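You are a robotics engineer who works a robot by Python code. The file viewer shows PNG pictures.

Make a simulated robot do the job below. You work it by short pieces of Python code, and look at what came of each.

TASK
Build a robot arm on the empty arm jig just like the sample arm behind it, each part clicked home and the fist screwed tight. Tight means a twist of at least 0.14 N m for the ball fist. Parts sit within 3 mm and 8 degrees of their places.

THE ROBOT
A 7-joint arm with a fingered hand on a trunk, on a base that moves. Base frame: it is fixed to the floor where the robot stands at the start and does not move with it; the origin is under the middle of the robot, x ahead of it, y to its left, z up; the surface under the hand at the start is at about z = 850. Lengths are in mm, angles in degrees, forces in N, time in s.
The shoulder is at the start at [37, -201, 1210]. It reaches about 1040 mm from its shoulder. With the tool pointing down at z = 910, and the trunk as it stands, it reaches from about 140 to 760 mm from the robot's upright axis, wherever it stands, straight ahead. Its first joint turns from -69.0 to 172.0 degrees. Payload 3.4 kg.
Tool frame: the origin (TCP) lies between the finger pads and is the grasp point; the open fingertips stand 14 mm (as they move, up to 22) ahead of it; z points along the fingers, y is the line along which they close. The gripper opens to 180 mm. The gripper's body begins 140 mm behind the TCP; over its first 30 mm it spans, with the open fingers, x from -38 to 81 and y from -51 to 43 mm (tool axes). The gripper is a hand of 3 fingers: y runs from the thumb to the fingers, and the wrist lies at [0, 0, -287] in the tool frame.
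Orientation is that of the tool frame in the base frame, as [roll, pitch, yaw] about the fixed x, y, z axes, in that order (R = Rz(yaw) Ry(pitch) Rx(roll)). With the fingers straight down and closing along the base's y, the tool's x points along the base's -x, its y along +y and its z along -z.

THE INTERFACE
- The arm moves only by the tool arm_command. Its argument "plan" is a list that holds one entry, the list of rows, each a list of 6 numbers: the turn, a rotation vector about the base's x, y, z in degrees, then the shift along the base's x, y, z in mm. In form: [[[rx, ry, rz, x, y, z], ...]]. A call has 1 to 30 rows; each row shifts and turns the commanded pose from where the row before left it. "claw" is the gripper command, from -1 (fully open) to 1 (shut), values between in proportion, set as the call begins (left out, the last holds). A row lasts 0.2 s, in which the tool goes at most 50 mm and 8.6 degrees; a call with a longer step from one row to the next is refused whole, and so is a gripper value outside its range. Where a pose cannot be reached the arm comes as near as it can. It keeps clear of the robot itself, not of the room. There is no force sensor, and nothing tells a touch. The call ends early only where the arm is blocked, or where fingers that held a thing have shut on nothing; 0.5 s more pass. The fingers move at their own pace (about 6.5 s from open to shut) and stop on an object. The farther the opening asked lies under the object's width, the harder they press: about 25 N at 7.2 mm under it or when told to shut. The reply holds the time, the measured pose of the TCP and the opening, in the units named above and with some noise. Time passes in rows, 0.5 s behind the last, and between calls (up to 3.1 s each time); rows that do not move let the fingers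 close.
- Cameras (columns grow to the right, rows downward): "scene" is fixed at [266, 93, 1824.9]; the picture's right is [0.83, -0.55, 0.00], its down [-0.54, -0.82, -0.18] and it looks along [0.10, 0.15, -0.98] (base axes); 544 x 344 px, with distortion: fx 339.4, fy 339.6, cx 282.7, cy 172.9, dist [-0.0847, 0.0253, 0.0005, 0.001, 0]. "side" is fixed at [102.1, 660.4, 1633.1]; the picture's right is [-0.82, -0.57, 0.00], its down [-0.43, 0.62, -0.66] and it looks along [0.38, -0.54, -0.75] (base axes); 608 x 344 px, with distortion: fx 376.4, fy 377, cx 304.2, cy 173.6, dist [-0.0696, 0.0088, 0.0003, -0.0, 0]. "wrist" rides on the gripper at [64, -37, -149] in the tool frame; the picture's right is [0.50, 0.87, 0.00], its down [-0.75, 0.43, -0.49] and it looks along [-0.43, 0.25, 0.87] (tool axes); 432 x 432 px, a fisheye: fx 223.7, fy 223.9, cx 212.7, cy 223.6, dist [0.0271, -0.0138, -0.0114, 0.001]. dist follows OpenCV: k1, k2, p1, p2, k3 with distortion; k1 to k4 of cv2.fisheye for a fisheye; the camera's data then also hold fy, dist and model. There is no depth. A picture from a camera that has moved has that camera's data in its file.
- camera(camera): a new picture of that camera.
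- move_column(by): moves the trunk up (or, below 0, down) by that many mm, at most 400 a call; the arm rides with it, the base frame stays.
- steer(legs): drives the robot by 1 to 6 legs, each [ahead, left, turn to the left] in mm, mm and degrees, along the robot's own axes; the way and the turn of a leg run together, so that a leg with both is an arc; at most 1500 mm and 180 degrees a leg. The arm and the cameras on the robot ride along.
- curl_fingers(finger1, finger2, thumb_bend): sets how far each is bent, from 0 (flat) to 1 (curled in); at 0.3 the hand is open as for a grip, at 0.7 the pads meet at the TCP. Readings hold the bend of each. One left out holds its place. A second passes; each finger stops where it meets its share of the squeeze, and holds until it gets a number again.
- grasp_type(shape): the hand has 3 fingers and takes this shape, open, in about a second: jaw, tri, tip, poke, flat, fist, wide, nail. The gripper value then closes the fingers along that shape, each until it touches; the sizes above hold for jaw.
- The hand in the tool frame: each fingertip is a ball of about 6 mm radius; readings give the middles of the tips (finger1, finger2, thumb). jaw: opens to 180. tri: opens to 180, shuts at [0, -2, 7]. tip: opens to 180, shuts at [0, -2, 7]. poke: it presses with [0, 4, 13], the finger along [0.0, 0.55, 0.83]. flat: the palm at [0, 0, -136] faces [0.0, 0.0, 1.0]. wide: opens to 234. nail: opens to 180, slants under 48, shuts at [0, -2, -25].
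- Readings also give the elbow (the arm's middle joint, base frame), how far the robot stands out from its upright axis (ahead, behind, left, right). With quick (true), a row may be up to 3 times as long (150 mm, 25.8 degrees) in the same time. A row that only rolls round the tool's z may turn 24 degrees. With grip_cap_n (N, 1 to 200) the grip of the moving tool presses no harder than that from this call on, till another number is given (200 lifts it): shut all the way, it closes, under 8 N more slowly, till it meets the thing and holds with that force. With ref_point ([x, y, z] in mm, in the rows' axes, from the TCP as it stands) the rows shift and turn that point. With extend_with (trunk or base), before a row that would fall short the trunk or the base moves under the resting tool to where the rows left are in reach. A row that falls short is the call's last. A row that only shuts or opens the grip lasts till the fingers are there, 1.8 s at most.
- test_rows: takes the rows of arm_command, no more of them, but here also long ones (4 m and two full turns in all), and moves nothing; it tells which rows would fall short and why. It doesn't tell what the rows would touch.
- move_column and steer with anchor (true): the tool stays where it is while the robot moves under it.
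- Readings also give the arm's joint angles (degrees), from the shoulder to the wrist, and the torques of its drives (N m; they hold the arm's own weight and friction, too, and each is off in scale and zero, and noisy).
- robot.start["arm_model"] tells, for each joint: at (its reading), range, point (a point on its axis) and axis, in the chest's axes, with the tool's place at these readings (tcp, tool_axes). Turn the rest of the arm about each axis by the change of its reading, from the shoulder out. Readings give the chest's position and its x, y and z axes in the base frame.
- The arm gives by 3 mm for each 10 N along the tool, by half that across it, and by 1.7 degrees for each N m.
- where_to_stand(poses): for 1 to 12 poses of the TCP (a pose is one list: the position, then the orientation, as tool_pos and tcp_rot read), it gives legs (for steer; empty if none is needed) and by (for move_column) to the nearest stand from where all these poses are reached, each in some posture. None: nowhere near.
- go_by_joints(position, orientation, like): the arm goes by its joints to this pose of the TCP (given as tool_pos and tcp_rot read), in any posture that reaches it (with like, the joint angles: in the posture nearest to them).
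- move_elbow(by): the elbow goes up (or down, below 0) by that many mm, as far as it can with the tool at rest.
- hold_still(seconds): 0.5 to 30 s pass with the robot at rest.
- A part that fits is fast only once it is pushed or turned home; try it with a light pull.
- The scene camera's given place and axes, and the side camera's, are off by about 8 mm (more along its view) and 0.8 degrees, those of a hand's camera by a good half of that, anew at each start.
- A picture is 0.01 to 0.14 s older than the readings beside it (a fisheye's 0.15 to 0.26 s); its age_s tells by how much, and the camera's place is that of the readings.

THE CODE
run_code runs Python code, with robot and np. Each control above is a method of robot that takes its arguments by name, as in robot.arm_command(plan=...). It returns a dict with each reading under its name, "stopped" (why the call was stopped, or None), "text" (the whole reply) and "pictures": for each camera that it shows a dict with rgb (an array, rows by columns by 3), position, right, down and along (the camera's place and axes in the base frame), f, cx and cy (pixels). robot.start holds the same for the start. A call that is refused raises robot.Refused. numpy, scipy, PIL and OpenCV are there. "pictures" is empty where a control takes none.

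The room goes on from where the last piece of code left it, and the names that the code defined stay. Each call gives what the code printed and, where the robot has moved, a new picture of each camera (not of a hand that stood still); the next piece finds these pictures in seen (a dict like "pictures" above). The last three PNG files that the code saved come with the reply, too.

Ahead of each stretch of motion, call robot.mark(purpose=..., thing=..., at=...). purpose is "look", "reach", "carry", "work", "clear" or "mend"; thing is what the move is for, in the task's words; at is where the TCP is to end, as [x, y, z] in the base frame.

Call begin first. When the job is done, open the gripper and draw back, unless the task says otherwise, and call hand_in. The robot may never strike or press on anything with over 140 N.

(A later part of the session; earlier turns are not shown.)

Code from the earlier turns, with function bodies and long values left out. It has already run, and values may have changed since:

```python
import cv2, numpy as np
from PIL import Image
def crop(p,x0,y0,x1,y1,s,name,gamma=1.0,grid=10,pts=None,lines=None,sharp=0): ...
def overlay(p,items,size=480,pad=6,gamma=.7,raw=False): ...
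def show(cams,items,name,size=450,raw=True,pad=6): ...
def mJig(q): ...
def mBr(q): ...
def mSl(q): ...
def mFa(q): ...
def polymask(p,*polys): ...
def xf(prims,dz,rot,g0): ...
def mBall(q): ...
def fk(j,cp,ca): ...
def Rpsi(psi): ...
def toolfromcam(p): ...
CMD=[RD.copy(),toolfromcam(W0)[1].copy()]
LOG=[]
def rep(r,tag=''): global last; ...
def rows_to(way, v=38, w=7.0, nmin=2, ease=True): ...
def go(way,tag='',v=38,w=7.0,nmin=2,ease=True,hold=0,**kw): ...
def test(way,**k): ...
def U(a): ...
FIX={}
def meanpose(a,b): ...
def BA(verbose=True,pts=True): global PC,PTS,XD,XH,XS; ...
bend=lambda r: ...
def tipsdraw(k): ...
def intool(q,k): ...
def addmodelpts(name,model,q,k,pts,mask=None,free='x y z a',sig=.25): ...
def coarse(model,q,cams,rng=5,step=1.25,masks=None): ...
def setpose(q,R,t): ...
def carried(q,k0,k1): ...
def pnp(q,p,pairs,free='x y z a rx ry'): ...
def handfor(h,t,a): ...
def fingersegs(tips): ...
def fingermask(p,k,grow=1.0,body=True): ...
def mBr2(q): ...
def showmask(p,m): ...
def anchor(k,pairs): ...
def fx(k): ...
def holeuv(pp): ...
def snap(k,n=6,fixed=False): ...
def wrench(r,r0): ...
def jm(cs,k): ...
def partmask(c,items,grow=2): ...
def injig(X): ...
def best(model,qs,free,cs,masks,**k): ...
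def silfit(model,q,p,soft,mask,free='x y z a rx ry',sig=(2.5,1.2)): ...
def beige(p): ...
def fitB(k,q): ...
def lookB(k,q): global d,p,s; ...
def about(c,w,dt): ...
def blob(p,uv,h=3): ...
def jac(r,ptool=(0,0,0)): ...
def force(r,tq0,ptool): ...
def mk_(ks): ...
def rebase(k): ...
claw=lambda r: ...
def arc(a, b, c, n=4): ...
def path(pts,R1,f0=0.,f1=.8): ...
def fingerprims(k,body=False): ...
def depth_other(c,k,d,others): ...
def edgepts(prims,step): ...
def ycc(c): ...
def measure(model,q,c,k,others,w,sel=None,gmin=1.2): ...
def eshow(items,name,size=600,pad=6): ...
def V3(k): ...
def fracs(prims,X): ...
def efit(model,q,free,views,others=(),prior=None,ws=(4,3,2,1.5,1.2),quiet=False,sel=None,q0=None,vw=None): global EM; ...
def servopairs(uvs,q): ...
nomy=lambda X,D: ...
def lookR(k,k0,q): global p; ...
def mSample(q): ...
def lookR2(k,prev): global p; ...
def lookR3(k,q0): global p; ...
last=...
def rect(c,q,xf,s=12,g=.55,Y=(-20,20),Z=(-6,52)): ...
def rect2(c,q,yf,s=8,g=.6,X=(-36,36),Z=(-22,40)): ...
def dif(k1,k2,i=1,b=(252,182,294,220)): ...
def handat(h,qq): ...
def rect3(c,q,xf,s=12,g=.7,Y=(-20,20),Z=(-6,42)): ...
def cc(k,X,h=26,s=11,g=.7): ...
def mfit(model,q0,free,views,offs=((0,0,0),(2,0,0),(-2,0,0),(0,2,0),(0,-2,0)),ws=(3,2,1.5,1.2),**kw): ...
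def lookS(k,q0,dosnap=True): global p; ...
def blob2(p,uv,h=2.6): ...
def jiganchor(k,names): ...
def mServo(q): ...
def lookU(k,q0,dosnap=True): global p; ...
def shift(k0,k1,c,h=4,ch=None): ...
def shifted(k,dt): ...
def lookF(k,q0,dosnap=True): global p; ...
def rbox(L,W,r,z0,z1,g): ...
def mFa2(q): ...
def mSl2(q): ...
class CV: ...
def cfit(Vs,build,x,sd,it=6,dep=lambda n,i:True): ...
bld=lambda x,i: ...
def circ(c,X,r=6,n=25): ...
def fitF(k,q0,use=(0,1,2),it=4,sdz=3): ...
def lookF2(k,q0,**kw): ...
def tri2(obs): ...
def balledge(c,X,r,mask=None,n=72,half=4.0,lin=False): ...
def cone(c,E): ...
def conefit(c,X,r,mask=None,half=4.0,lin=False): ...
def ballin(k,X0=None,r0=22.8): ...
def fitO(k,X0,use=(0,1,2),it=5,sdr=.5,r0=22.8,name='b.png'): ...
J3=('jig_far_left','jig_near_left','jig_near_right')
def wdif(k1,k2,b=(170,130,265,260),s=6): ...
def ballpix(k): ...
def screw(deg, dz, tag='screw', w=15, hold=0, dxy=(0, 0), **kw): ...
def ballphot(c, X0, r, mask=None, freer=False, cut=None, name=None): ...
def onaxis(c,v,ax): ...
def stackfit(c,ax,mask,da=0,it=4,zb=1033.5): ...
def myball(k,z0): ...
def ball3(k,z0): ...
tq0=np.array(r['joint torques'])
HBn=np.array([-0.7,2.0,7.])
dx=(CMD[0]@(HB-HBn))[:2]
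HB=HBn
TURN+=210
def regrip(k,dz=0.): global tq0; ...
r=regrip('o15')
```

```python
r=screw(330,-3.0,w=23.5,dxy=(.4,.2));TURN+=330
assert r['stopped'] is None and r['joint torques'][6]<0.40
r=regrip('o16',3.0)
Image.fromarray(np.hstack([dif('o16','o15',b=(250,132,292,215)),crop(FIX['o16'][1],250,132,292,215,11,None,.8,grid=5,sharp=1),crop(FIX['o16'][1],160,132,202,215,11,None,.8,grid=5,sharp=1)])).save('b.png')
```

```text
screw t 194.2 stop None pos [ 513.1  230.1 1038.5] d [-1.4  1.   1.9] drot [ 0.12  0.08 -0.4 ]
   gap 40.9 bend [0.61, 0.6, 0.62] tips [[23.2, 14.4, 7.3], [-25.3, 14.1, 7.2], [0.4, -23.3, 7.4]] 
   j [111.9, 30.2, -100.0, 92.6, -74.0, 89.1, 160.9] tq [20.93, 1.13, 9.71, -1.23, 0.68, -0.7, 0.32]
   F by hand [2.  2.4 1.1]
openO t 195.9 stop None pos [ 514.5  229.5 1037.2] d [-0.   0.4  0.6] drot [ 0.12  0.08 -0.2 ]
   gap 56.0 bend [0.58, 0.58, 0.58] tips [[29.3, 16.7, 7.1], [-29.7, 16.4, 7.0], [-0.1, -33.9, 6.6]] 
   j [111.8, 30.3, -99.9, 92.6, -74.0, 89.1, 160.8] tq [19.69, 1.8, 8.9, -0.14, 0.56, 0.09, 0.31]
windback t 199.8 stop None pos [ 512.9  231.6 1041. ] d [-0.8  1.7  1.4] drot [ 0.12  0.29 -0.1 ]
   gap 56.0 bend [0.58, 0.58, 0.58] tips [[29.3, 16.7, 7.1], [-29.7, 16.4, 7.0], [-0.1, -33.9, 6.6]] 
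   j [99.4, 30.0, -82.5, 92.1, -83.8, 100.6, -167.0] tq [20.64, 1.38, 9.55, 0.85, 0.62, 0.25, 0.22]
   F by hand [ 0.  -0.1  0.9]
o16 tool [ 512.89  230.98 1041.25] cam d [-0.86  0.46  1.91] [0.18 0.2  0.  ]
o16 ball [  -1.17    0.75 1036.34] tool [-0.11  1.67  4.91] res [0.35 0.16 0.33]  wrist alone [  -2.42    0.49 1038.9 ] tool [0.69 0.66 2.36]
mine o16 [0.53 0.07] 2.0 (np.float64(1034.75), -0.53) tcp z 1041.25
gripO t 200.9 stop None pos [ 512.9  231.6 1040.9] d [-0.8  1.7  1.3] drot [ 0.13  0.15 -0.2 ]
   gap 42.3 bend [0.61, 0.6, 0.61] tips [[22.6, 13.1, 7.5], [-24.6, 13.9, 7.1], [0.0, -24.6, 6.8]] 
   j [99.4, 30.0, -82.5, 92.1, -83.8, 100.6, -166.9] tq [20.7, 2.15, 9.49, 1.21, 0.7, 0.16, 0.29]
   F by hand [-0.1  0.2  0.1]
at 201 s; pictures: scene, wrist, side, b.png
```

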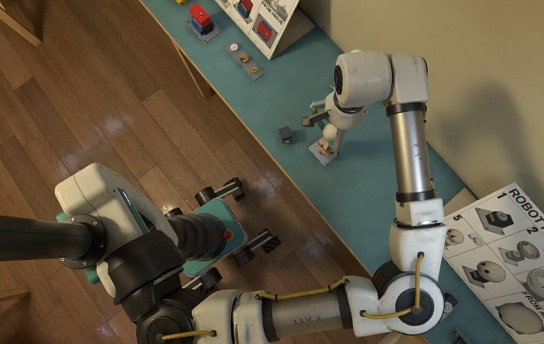

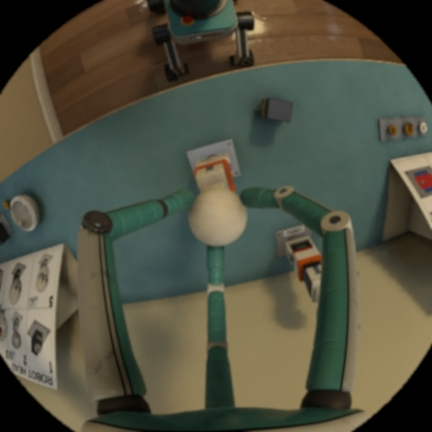

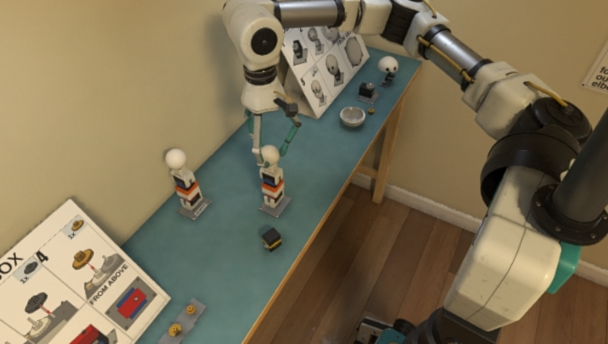

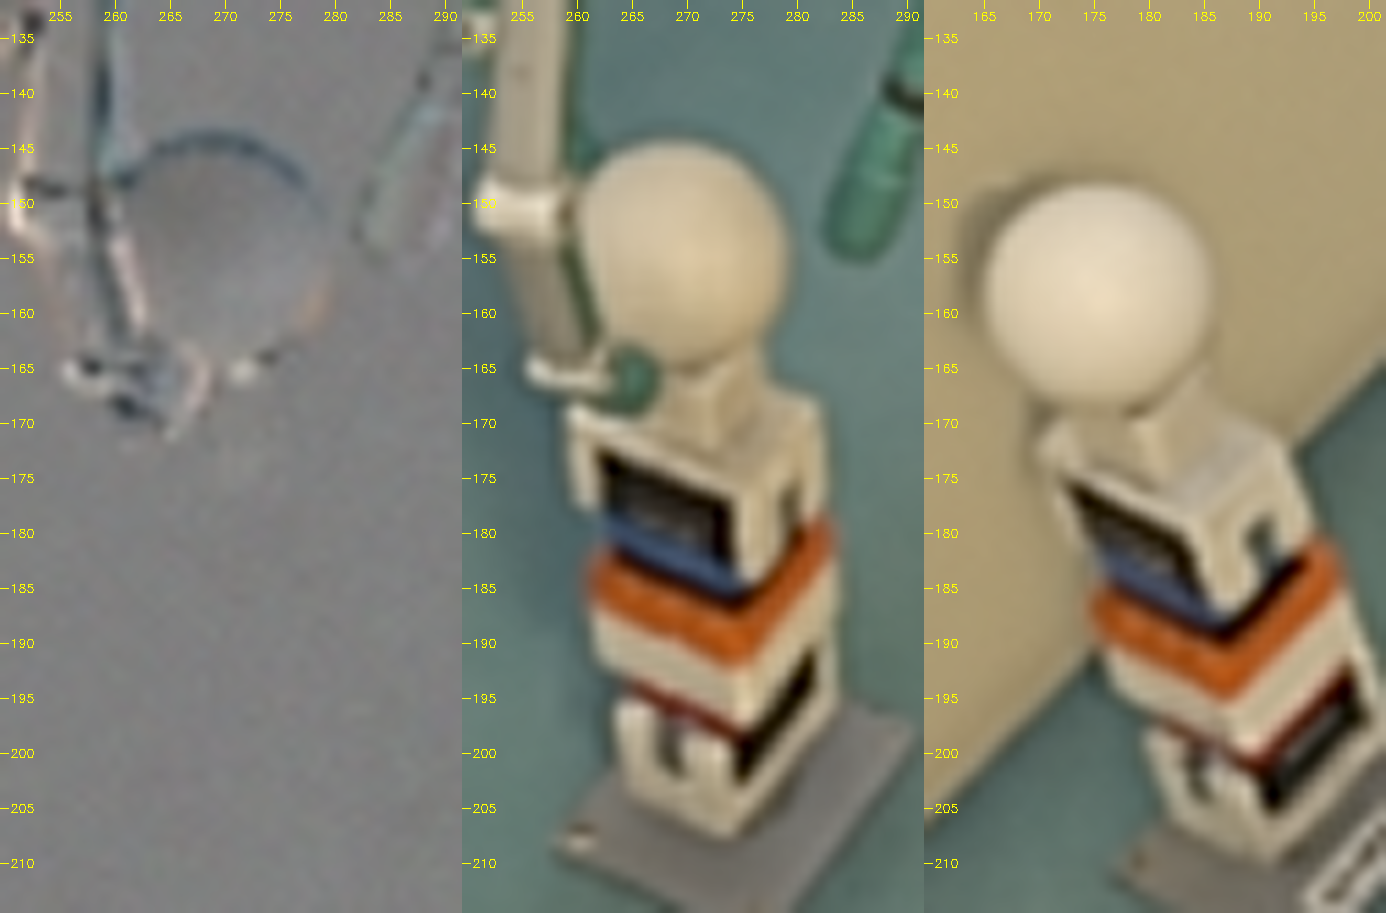

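```python
HBn=np.array([-0.5,1.3,7.]);dx=(CMD[0]@(HB-HBn))[:2]+[-.2,-.4];HB=HBn
r=screw(330,-1.0,w=23.5,dxy=dx,grip_cap_n=5);TURN+=330
def tqs(n=6):
    o=[robot.camera(camera='wrist') for i in range(n)]
    return [x.get('joint torques',[None]*7)[6] for x in o],[x.get('time_s') for x in o]
print(tqs())
snap('o17',fixed=True);myball('o17',1034)
Image.fromarray(np.hstack([dif('o17','o11',b=(250,132,292,215)),crop(FIX['o17'][1],250,132,292,215,11,None,.8,grid=5,sharp=1)])).save('b.png')
Image.fromarray(wdif('o17','o10',b=(120,130,310,300))).save('a.png')
```

```text
screw t 204.7 stop None pos [ 515.   230.  1040.2] d [0.3 0.6 1.6] drot [ 0.12  0.08 -0.1 ]
   gap 41.6 bend [0.61, 0.6, 0.61] tips [[23.7, 14.5, 6.8], [-25.8, 14.0, 7.3], [0.3, -25.1, 7.2]] 
   j [111.6, 30.2, -99.5, 92.5, -74.2, 89.3, 160.9] tq [19.54, 1.56, 9.09, -0.05, 0.53, -0.36, 0.35]
   F by hand [ 1.2  1.6 -2. ]
([None, None, None, None, None, None], [None, None, None, None, None, None])
o17 tool [ 514.39  230.13 1040.03] cam d [-0.86  0.87  1.25] [ 0.15 -0.07 -0.12]
mine o17 [-0.59  0.02] 5.6 (np.float64(1034.02), 0.59) tcp z 1040.03
at 205 s; pictures: scene, wrist, side, b.png, a.png
```

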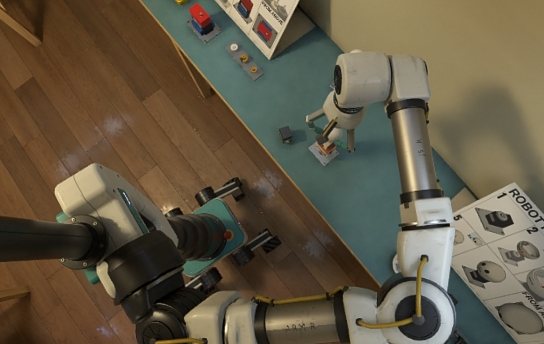

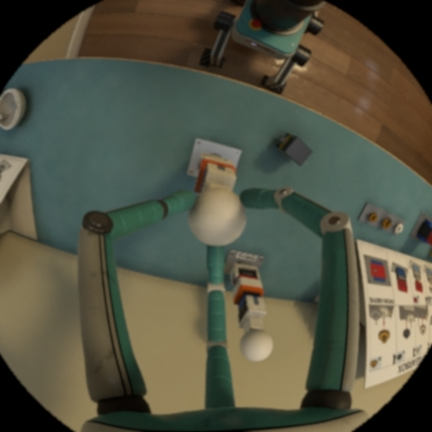

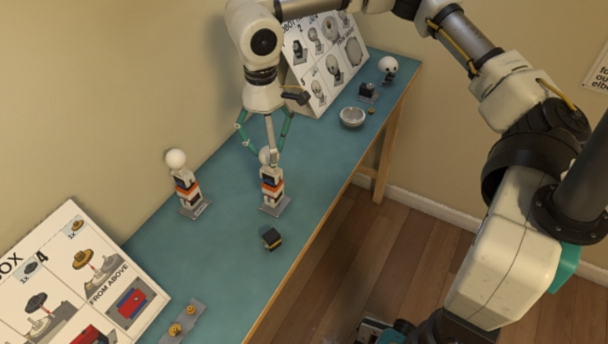

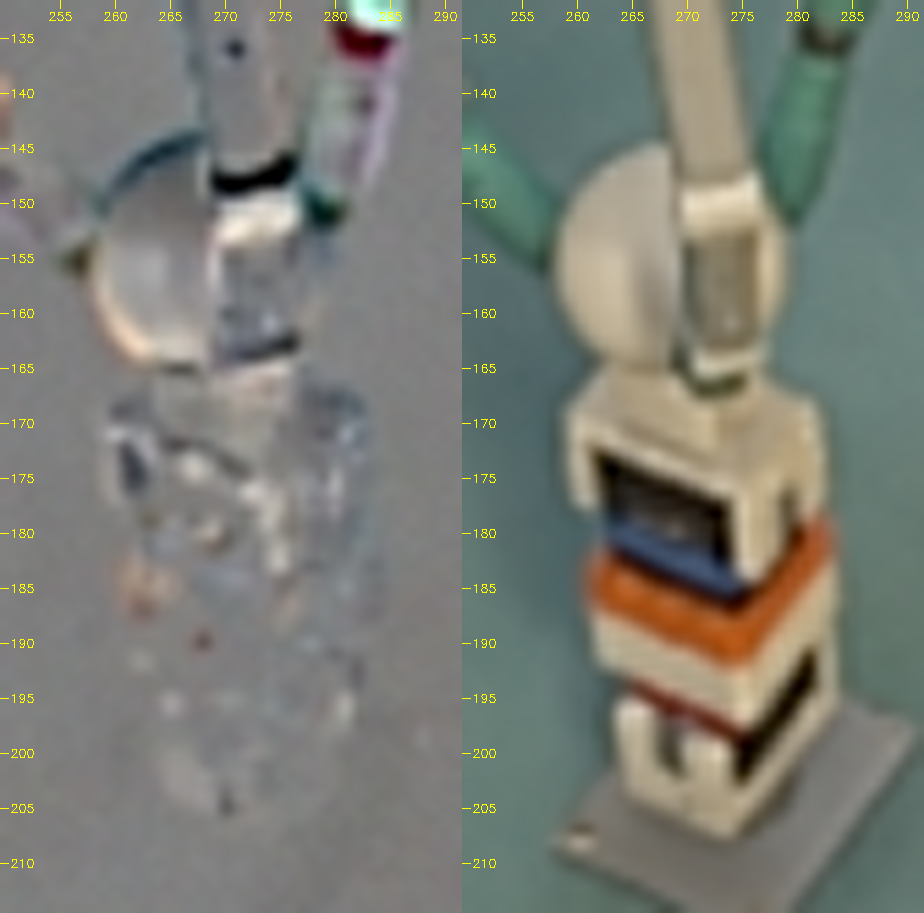

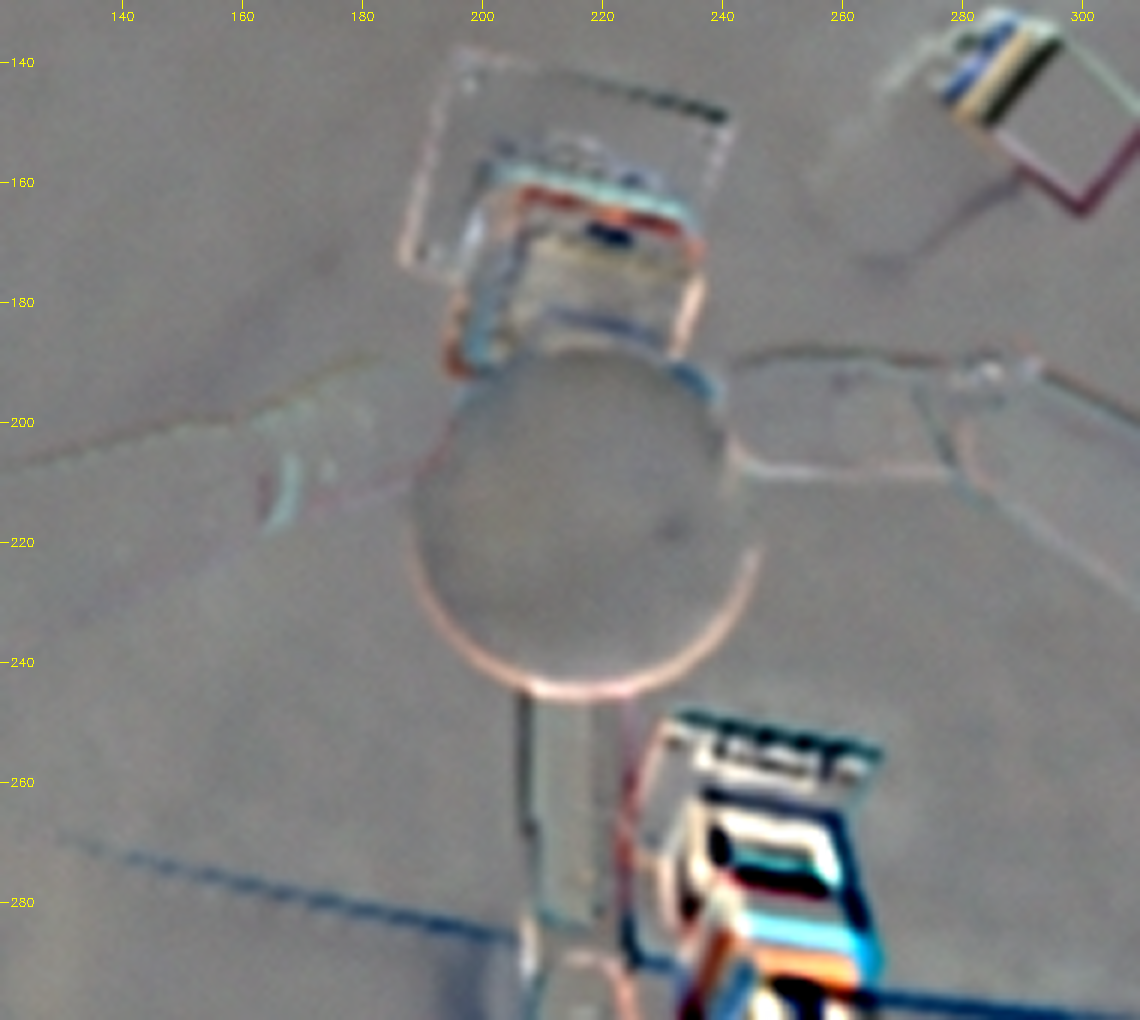

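```python
r=regrip('o18',0.5)
snap('o19',fixed=True)
Image.fromarray(np.hstack([dif('o18','o16',b=(250,132,292,215)),dif('o16','o15',b=(250,132,292,215)),crop(FIX['o18'][1],250,132,292,215,11,None,.8,grid=5,sharp=1)])).save('b.png')
Image.fromarray(wdif('o19','o13',b=(120,130,310,300))).save('a.png')
```

```text
openO t 205.9 stop None pos [ 512.9  229.6 1038.8] d [-1.8  0.2  0.2] drot [ 0.12  0.08 -0.1 ]
   gap 54.7 bend [0.58, 0.58, 0.58] tips [[29.9, 17.0, 7.7], [-29.8, 17.0, 6.6], [0.6, -33.7, 7.0]] 
   j [111.5, 30.3, -99.6, 92.6, -74.3, 89.3, 160.9] tq [20.65, 1.74, 9.38, -0.57, 0.7, 0.16, 0.23]
windback t 209.8 stop None pos [ 512.7  230.4 1040. ] d [-1.5  0.5  0.9] drot [ 0.28  0.02 -0.2 ]
   gap 54.7 bend [0.58, 0.58, 0.58] tips [[29.9, 17.0, 7.7], [-29.8, 17.0, 6.6], [0.6, -33.7, 7.0]] 
   j [100.3, 30.2, -83.0, 92.3, -83.3, 100.2, -166.7] tq [21.17, 2.19, 9.37, 1.05, 0.63, 0.05, 0.22]
   F by hand [0.3 0.3 0.3]
o18 tool [ 512.95  230.41 1039.39] cam d [-0.95  0.5  -0.31] [ 0.21  0.05 -0.35]
o18 ball [  -0.9     0.11 1034.69] tool [-0.3   1.74  4.71] res [0.15 0.09 0.14]  wrist alone [  -2.68   -0.11 1037.86] tool [0.92 0.43 1.54]
mine o18 [0.68 0.16] 1.7 (np.float64(1033.96), -0.68) tcp z 1039.39
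gripO t 210.8 stop None pos [ 513.   230.9 1039.7] d [-1.2  1.   0.6] drot [ 0.28  0.02 -0.2 ]
   gap 41.9 bend [0.61, 0.6, 0.61] tips [[24.8, 14.0, 5.9], [-24.4, 13.4, 6.8], [0.1, -26.0, 6.8]] 
   j [100.3, 30.2, -83.0, 92.3, -83.4, 100.2, -166.8] tq [20.89, 2.28, 9.61, 1.16, 0.7, 0.18, 0.19]
   F by hand [-0.4 -0.3  0.1]
o19 tool [ 513.3   230.91 1039.09] cam d [-0.55  1.01 -0.62] [ 0.24  0.06 -0.31]
at 211 s; pictures: scene, wrist, side, b.png, a.png
```

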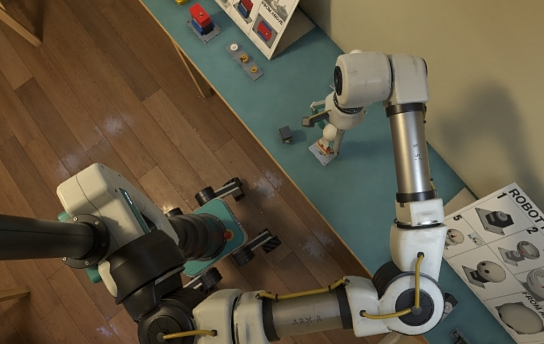

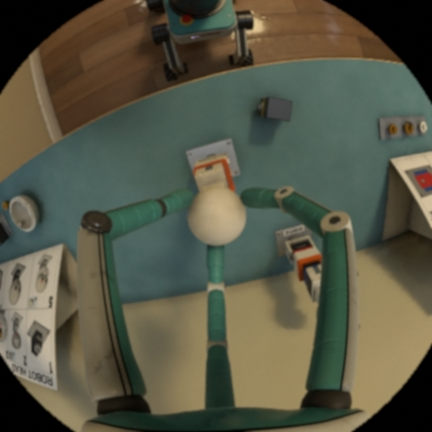

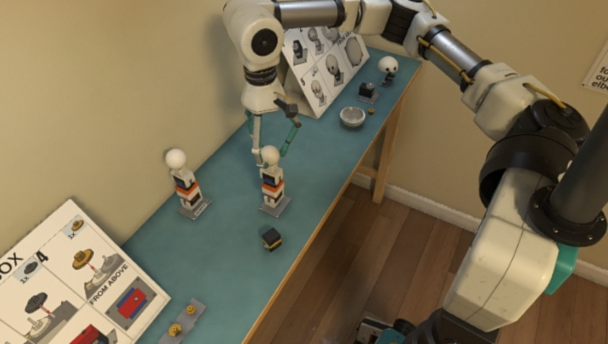

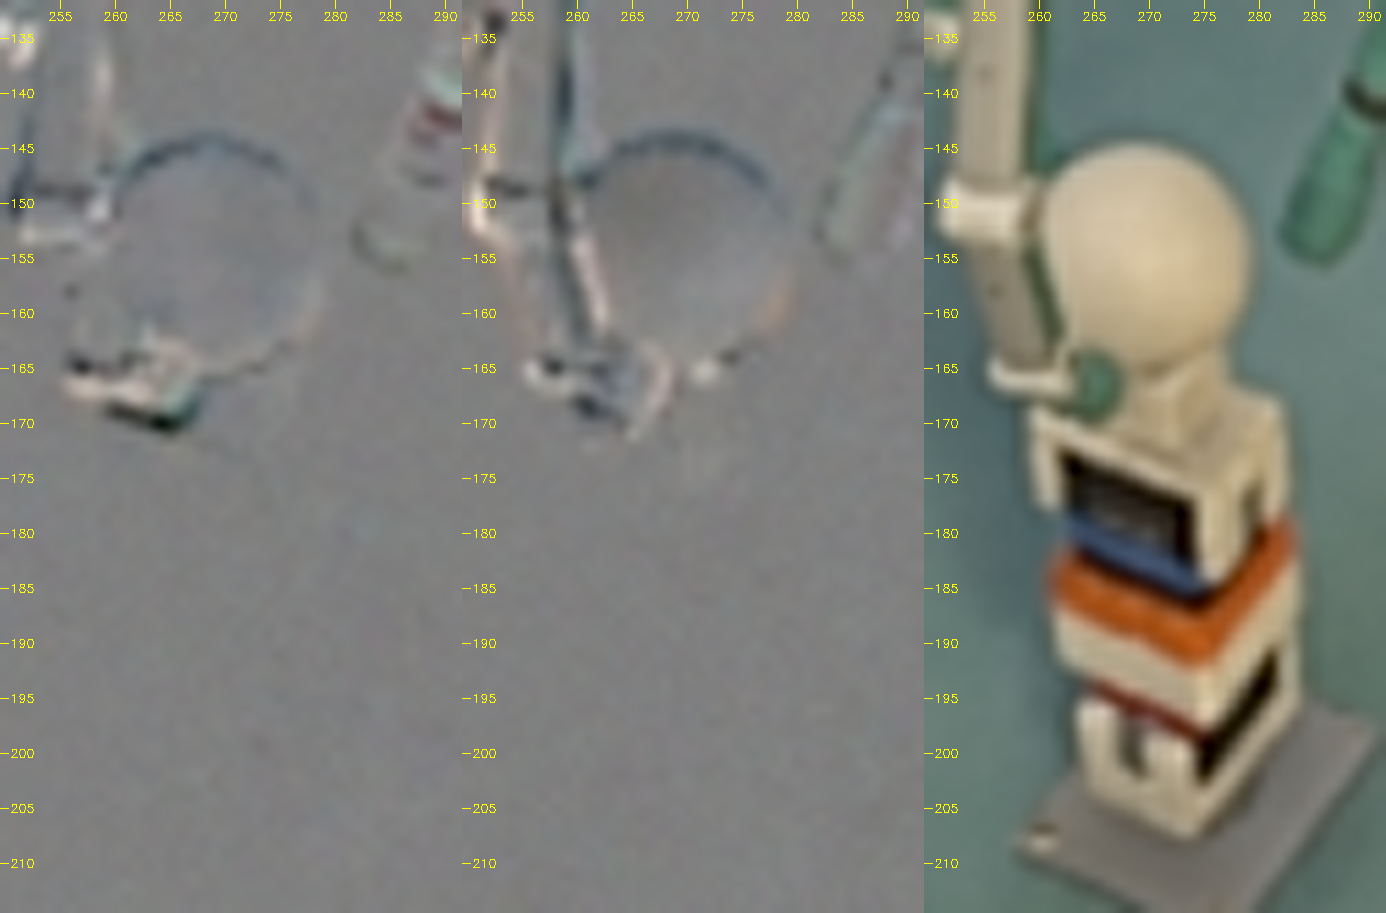

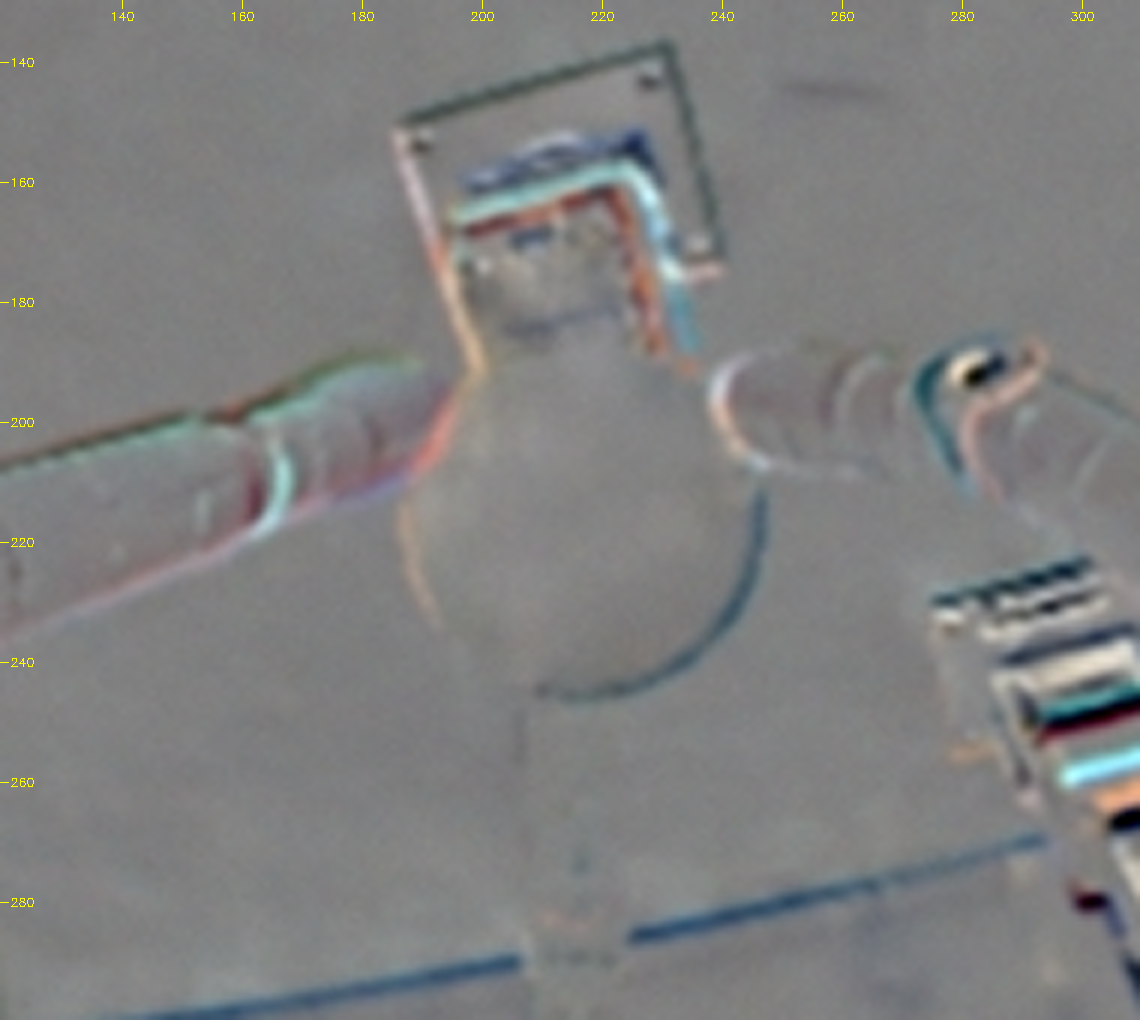

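```python
r=screw(120,-.4,w=23.5);TURN+=120
snap('o20',fixed=True);myball('o20',1033.6)
Image.fromarray(np.hstack([dif('o20','o14',b=(250,132,292,215)),crop(FIX['o20'][1],250,132,292,215,11,None,.8,grid=5,sharp=1)])).save('b.png')
Image.fromarray(wdif('o20','o14',b=(120,130,310,300))).save('a.png')
```

```text
screw t 212.9 stop None pos [ 515.4  232.1 1038.8] d [0.  0.1 0.1] drot [0.32 0.01 0.2 ]
   gap 41.3 bend [0.61, 0.6, 0.61] tips [[23.7, 13.4, 6.7], [-22.4, 15.7, 8.2], [0.1, -26.0, 6.8]] 
   j [102.4, 30.2, -86.7, 92.1, -81.7, 97.4, -47.6] tq [21.08, 2.27, 9.69, 0.24, 0.66, 0.18, 0.42]
   F by hand [ 0.  -0.4  0.7]
o20 tool [ 514.54  231.96 1039.18] cam d [-1.72 -0.17  0.86] [0.36 0.02 0.22]
mine o20 [1.17 0.04] 2.8 (np.float64(1033.66), -1.17) tcp z 1039.18
at 213 s; pictures: scene, wrist, side, b.png, a.png
```

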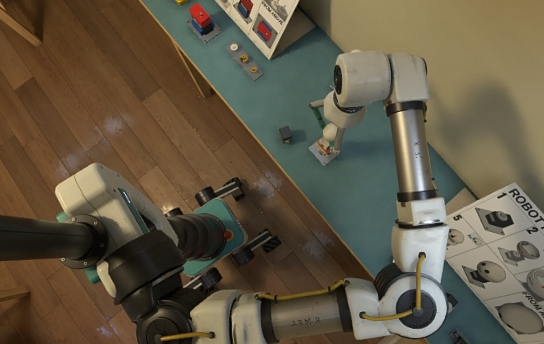

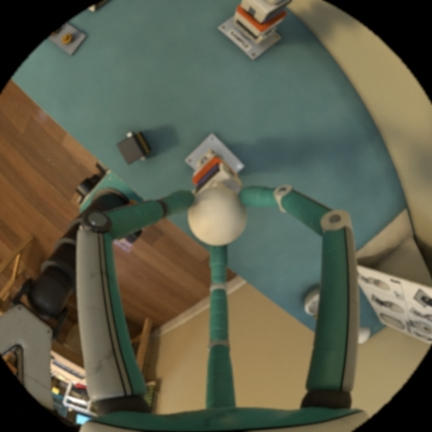

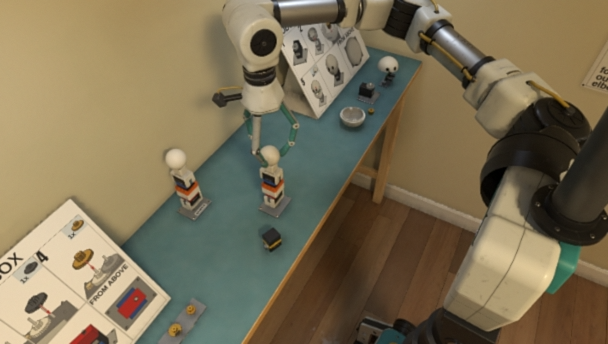

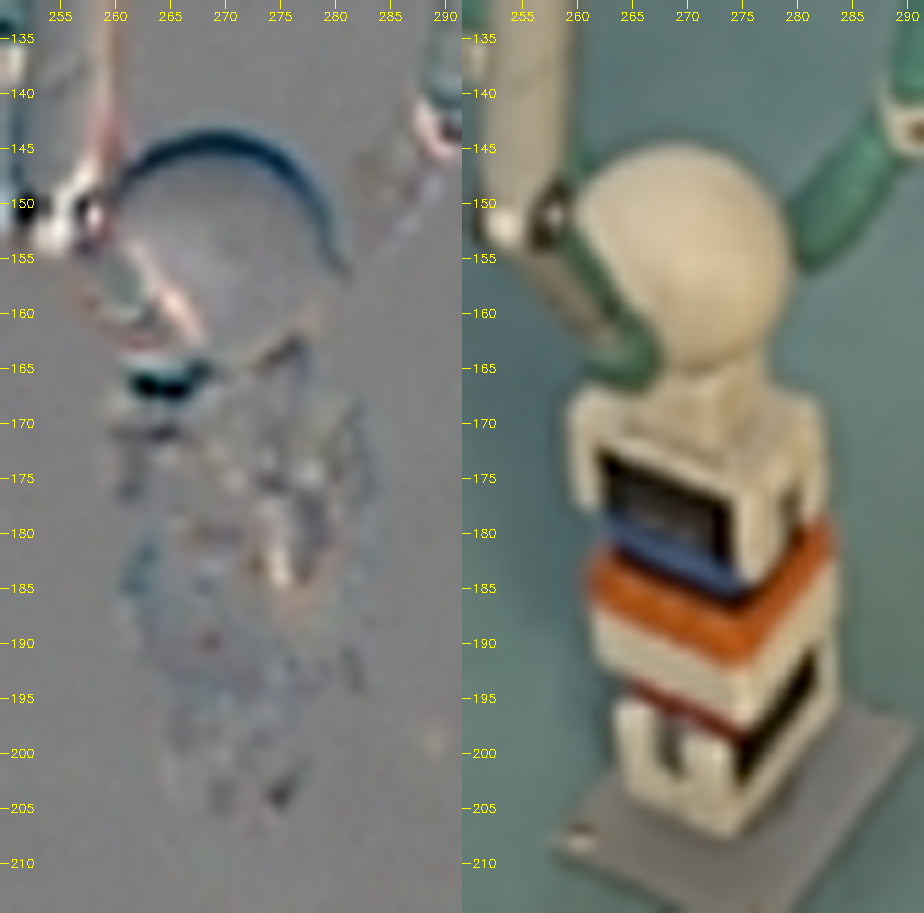

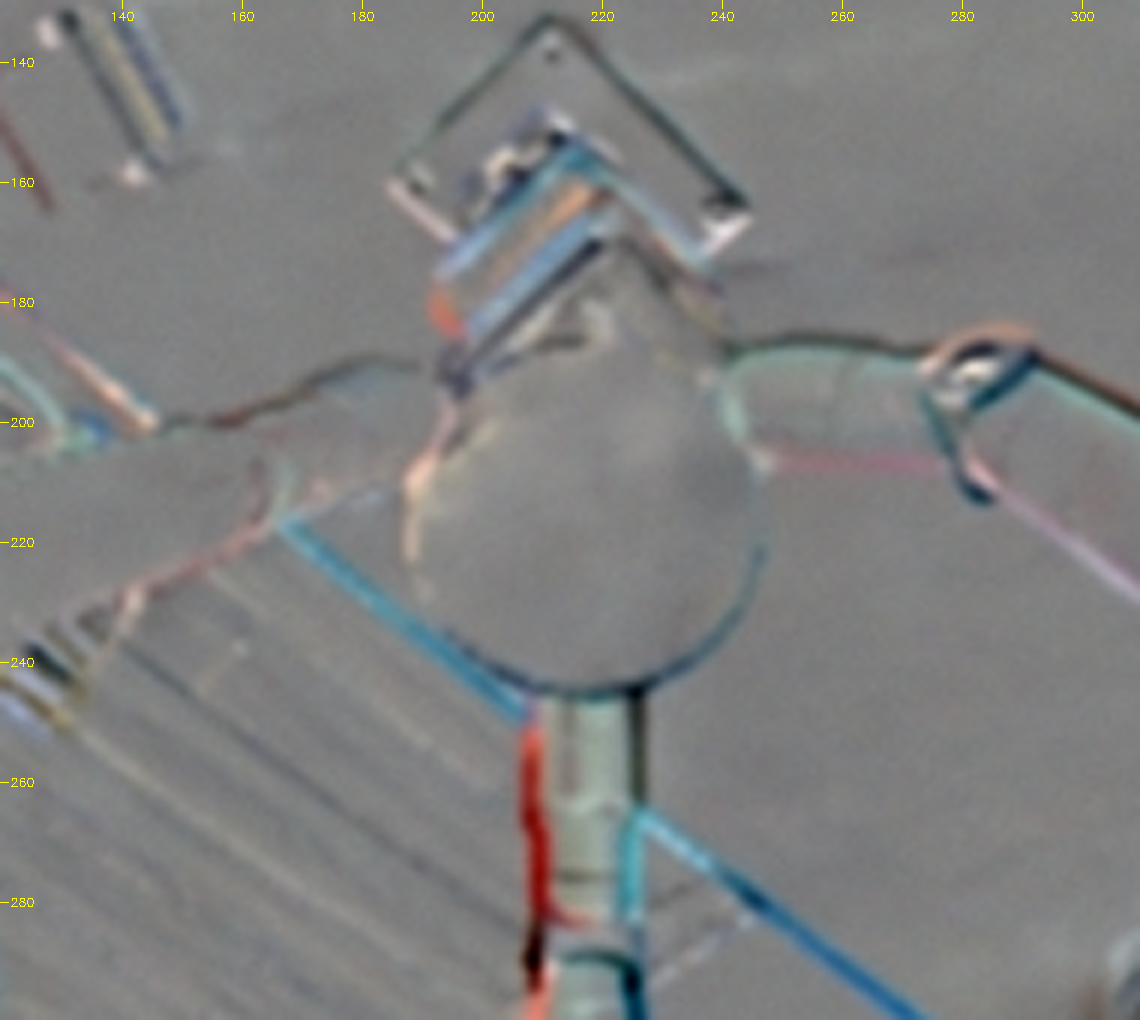

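```python
free7=[r_['joint torques'][6] for t,r_,R,c in LOG if t in('relR','toS','downS','relS','toU','downU','relU','toF','downF','relF','toO','downO','carryO','alignO','openO','windback','carryS','carryU','carryF','alignF','alignU','toR','hoverB','pre')]
print('free',np.mean(free7).round(3),np.std(free7).round(3),len(free7))
def sample7(n=3):
    o=[last['joint torques'][6]]
    for i in range(n):
        r=robot.hold_still(seconds=0.5);o.append(r['joint torques'][6])
    print('j7',o,'twist %.3f'%(np.mean(o)-np.mean(free7)),r['time_s'],r['tcp_rot']);return o
s1=sample7(3)
```

```text
free 0.273 0.032 32
j7 [0.42, 0.39, 0.41, 0.44] twist 0.142 214.4 [-179.7, -0.2, 20.3]
at 214 s; pictures: scene, wrist, side
```

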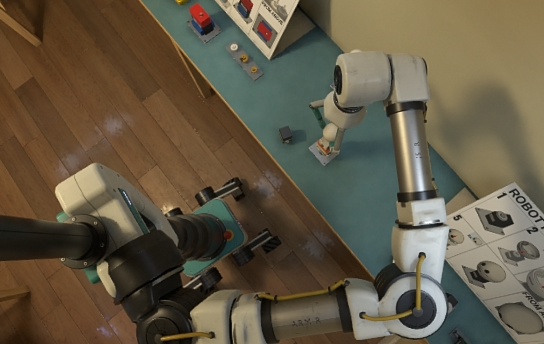

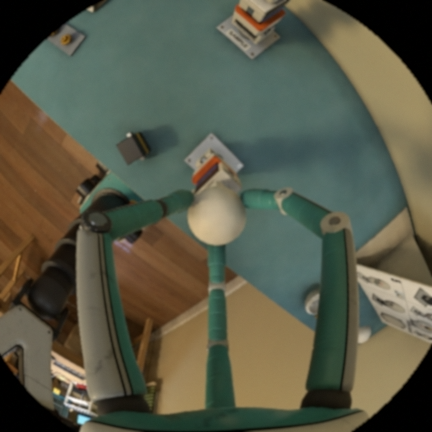

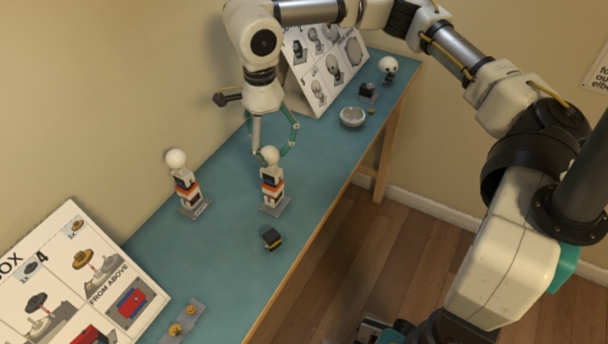

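```python
r=screw(6,0,'tighten',w=2.0,grip_cap_n=10);TURN+=6
s2=sample7(2)
snap('o21',fixed=True);myball('o21',1033.6)
Image.fromarray(np.hstack([dif('o21','o20',b=(250,132,292,215)),dif('o21','o18',b=(250,132,292,215)),crop(FIX['o21'][1],250,132,292,215,11,None,.8,grid=5,sharp=1)])).save('b.png')
Image.fromarray(wdif('o21','o20',b=(120,130,310,300))).save('a.png')
```

```text
tighten t 215.5 stop None pos [ 515.2  232.1 1038.4] d [-0.3  0.1 -0.3] drot [ 0.41 -0.    0.  ]
   gap 42.6 bend [0.61, 0.61, 0.61] tips [[22.3, 13.5, 7.1], [-23.2, 14.5, 7.0], [0.5, -24.8, 6.5]] 
   j [102.5, 30.2, -86.9, 92.2, -81.5, 97.3, -41.5] tq [21.85, 2.35, 10.36, 0.83, 0.96, 0.13, 0.46]
   F by hand [-0.6 -0.   2.3]
j7 [0.46, 0.49, 0.54] twist 0.224 216.5 [-179.6, -0.1, 14.1]
o21 tool [ 514.49  231.86 1038.39] cam d [-1.76 -0.36 -0.32] [0.38 0.02 0.09]
mine o21 [ 0.52 -0.29] 3.4 (np.float64(1033.19), -0.52) tcp z 1038.39
at 217 s; pictures: scene, wrist, side, b.png, a.png
```

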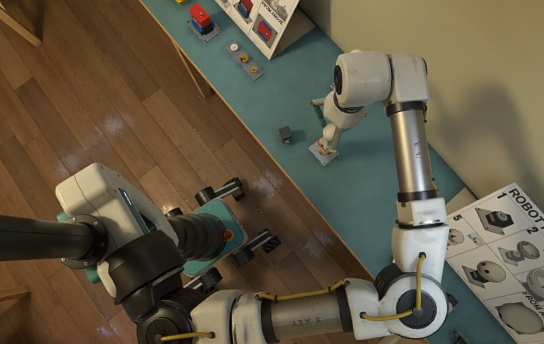

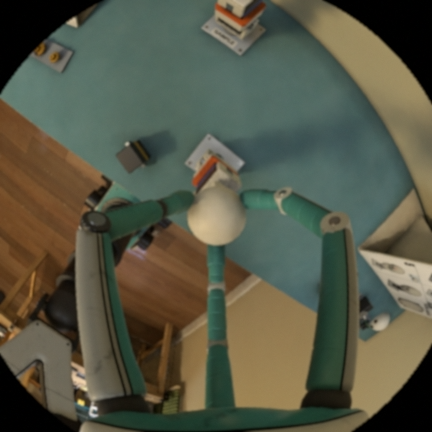

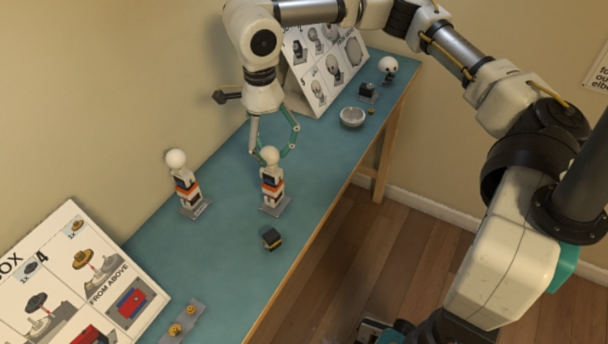

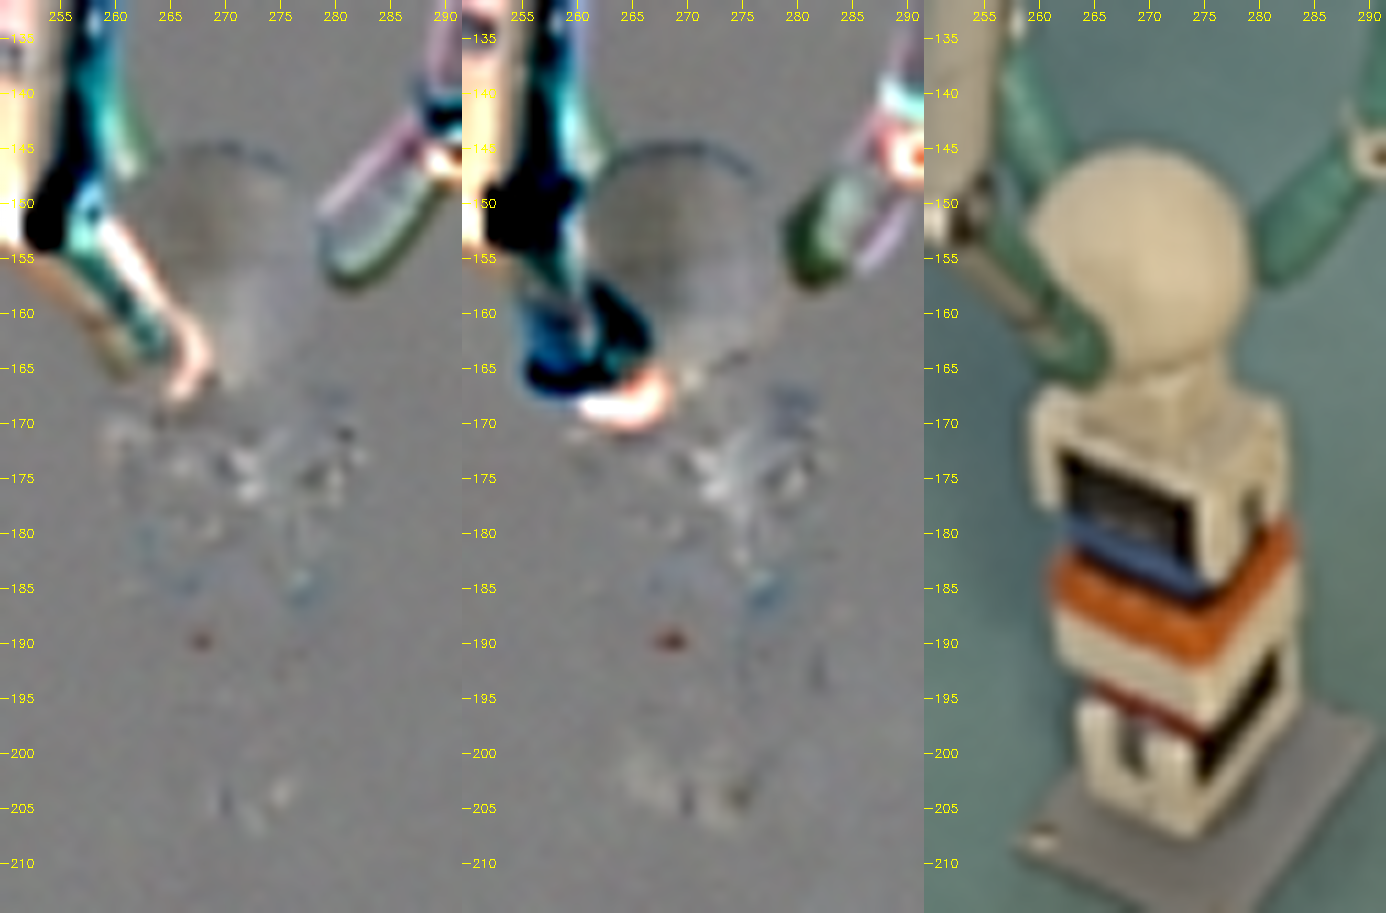

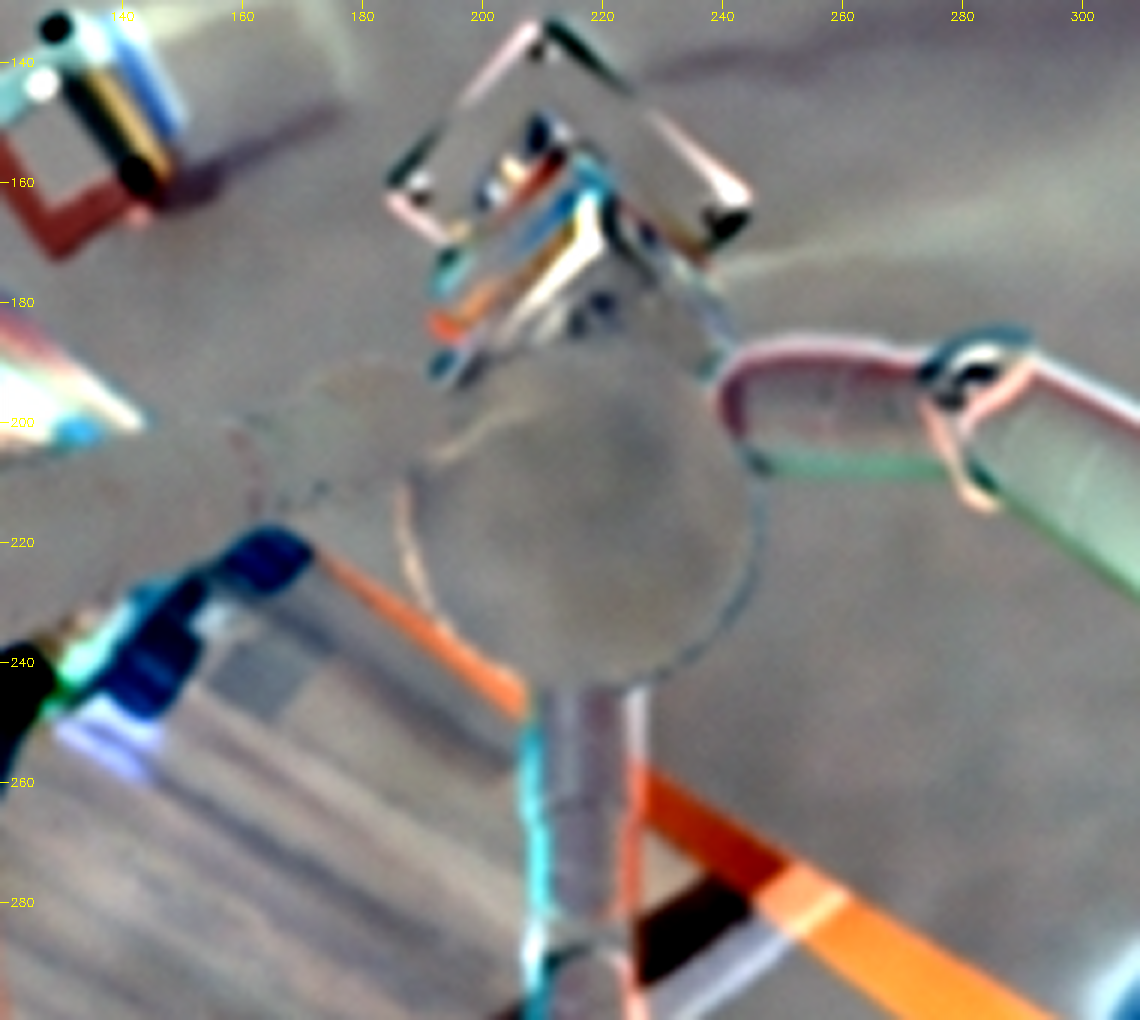

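```python
r=screw(3,-.6,'tighten',w=1.5);TURN+=3
s3=sample7(2)
snap('o22',fixed=True);myball('o22',1033.3)
Image.fromarray(np.hstack([dif('o22','o21',b=(250,132,292,215)),dif('o22','o18',b=(250,132,292,215)),crop(FIX['o22'][1],250,132,292,215,11,None,.8,grid=5,sharp=1)])).save('b.png')
Image.fromarray(np.hstack([wdif('o22','o21',b=(150,150,280,290),s=5),wdif('o22','o14',b=(150,150,280,290),s=5)])).save('a.png')
```

```text
tighten t 217.2 stop None pos [ 515.1  231.8 1038.6] d [-0.5 -0.2  0.5] drot [-0.1  -0.02  0.5 ]
   gap 42.7 bend [0.61, 0.61, 0.6] tips [[22.3, 13.5, 7.1], [-23.2, 14.5, 7.0], [0.2, -26.3, 5.7]] 
   j [102.7, 30.0, -87.1, 92.1, -81.6, 97.5, -38.7] tq [21.19, 2.17, 10.79, 1.31, 1.16, 0.13, 0.55]
   F by hand [-1.3  0.4  2.1]
j7 [0.55, 0.52, 0.51] twist 0.254 218.2 [-180.0, 0.0, 11.4]
o22 tool [ 514.35  232.58 1038.87] cam d [-2.01  1.41  1.04] [0.07 0.1  0.4 ]
mine o22 [ 0.97 -0.04] 5.5 (np.float64(1033.24), -0.97) tcp z 1038.87
at 218 s; pictures: scene, wrist, side, b.png, a.png
```

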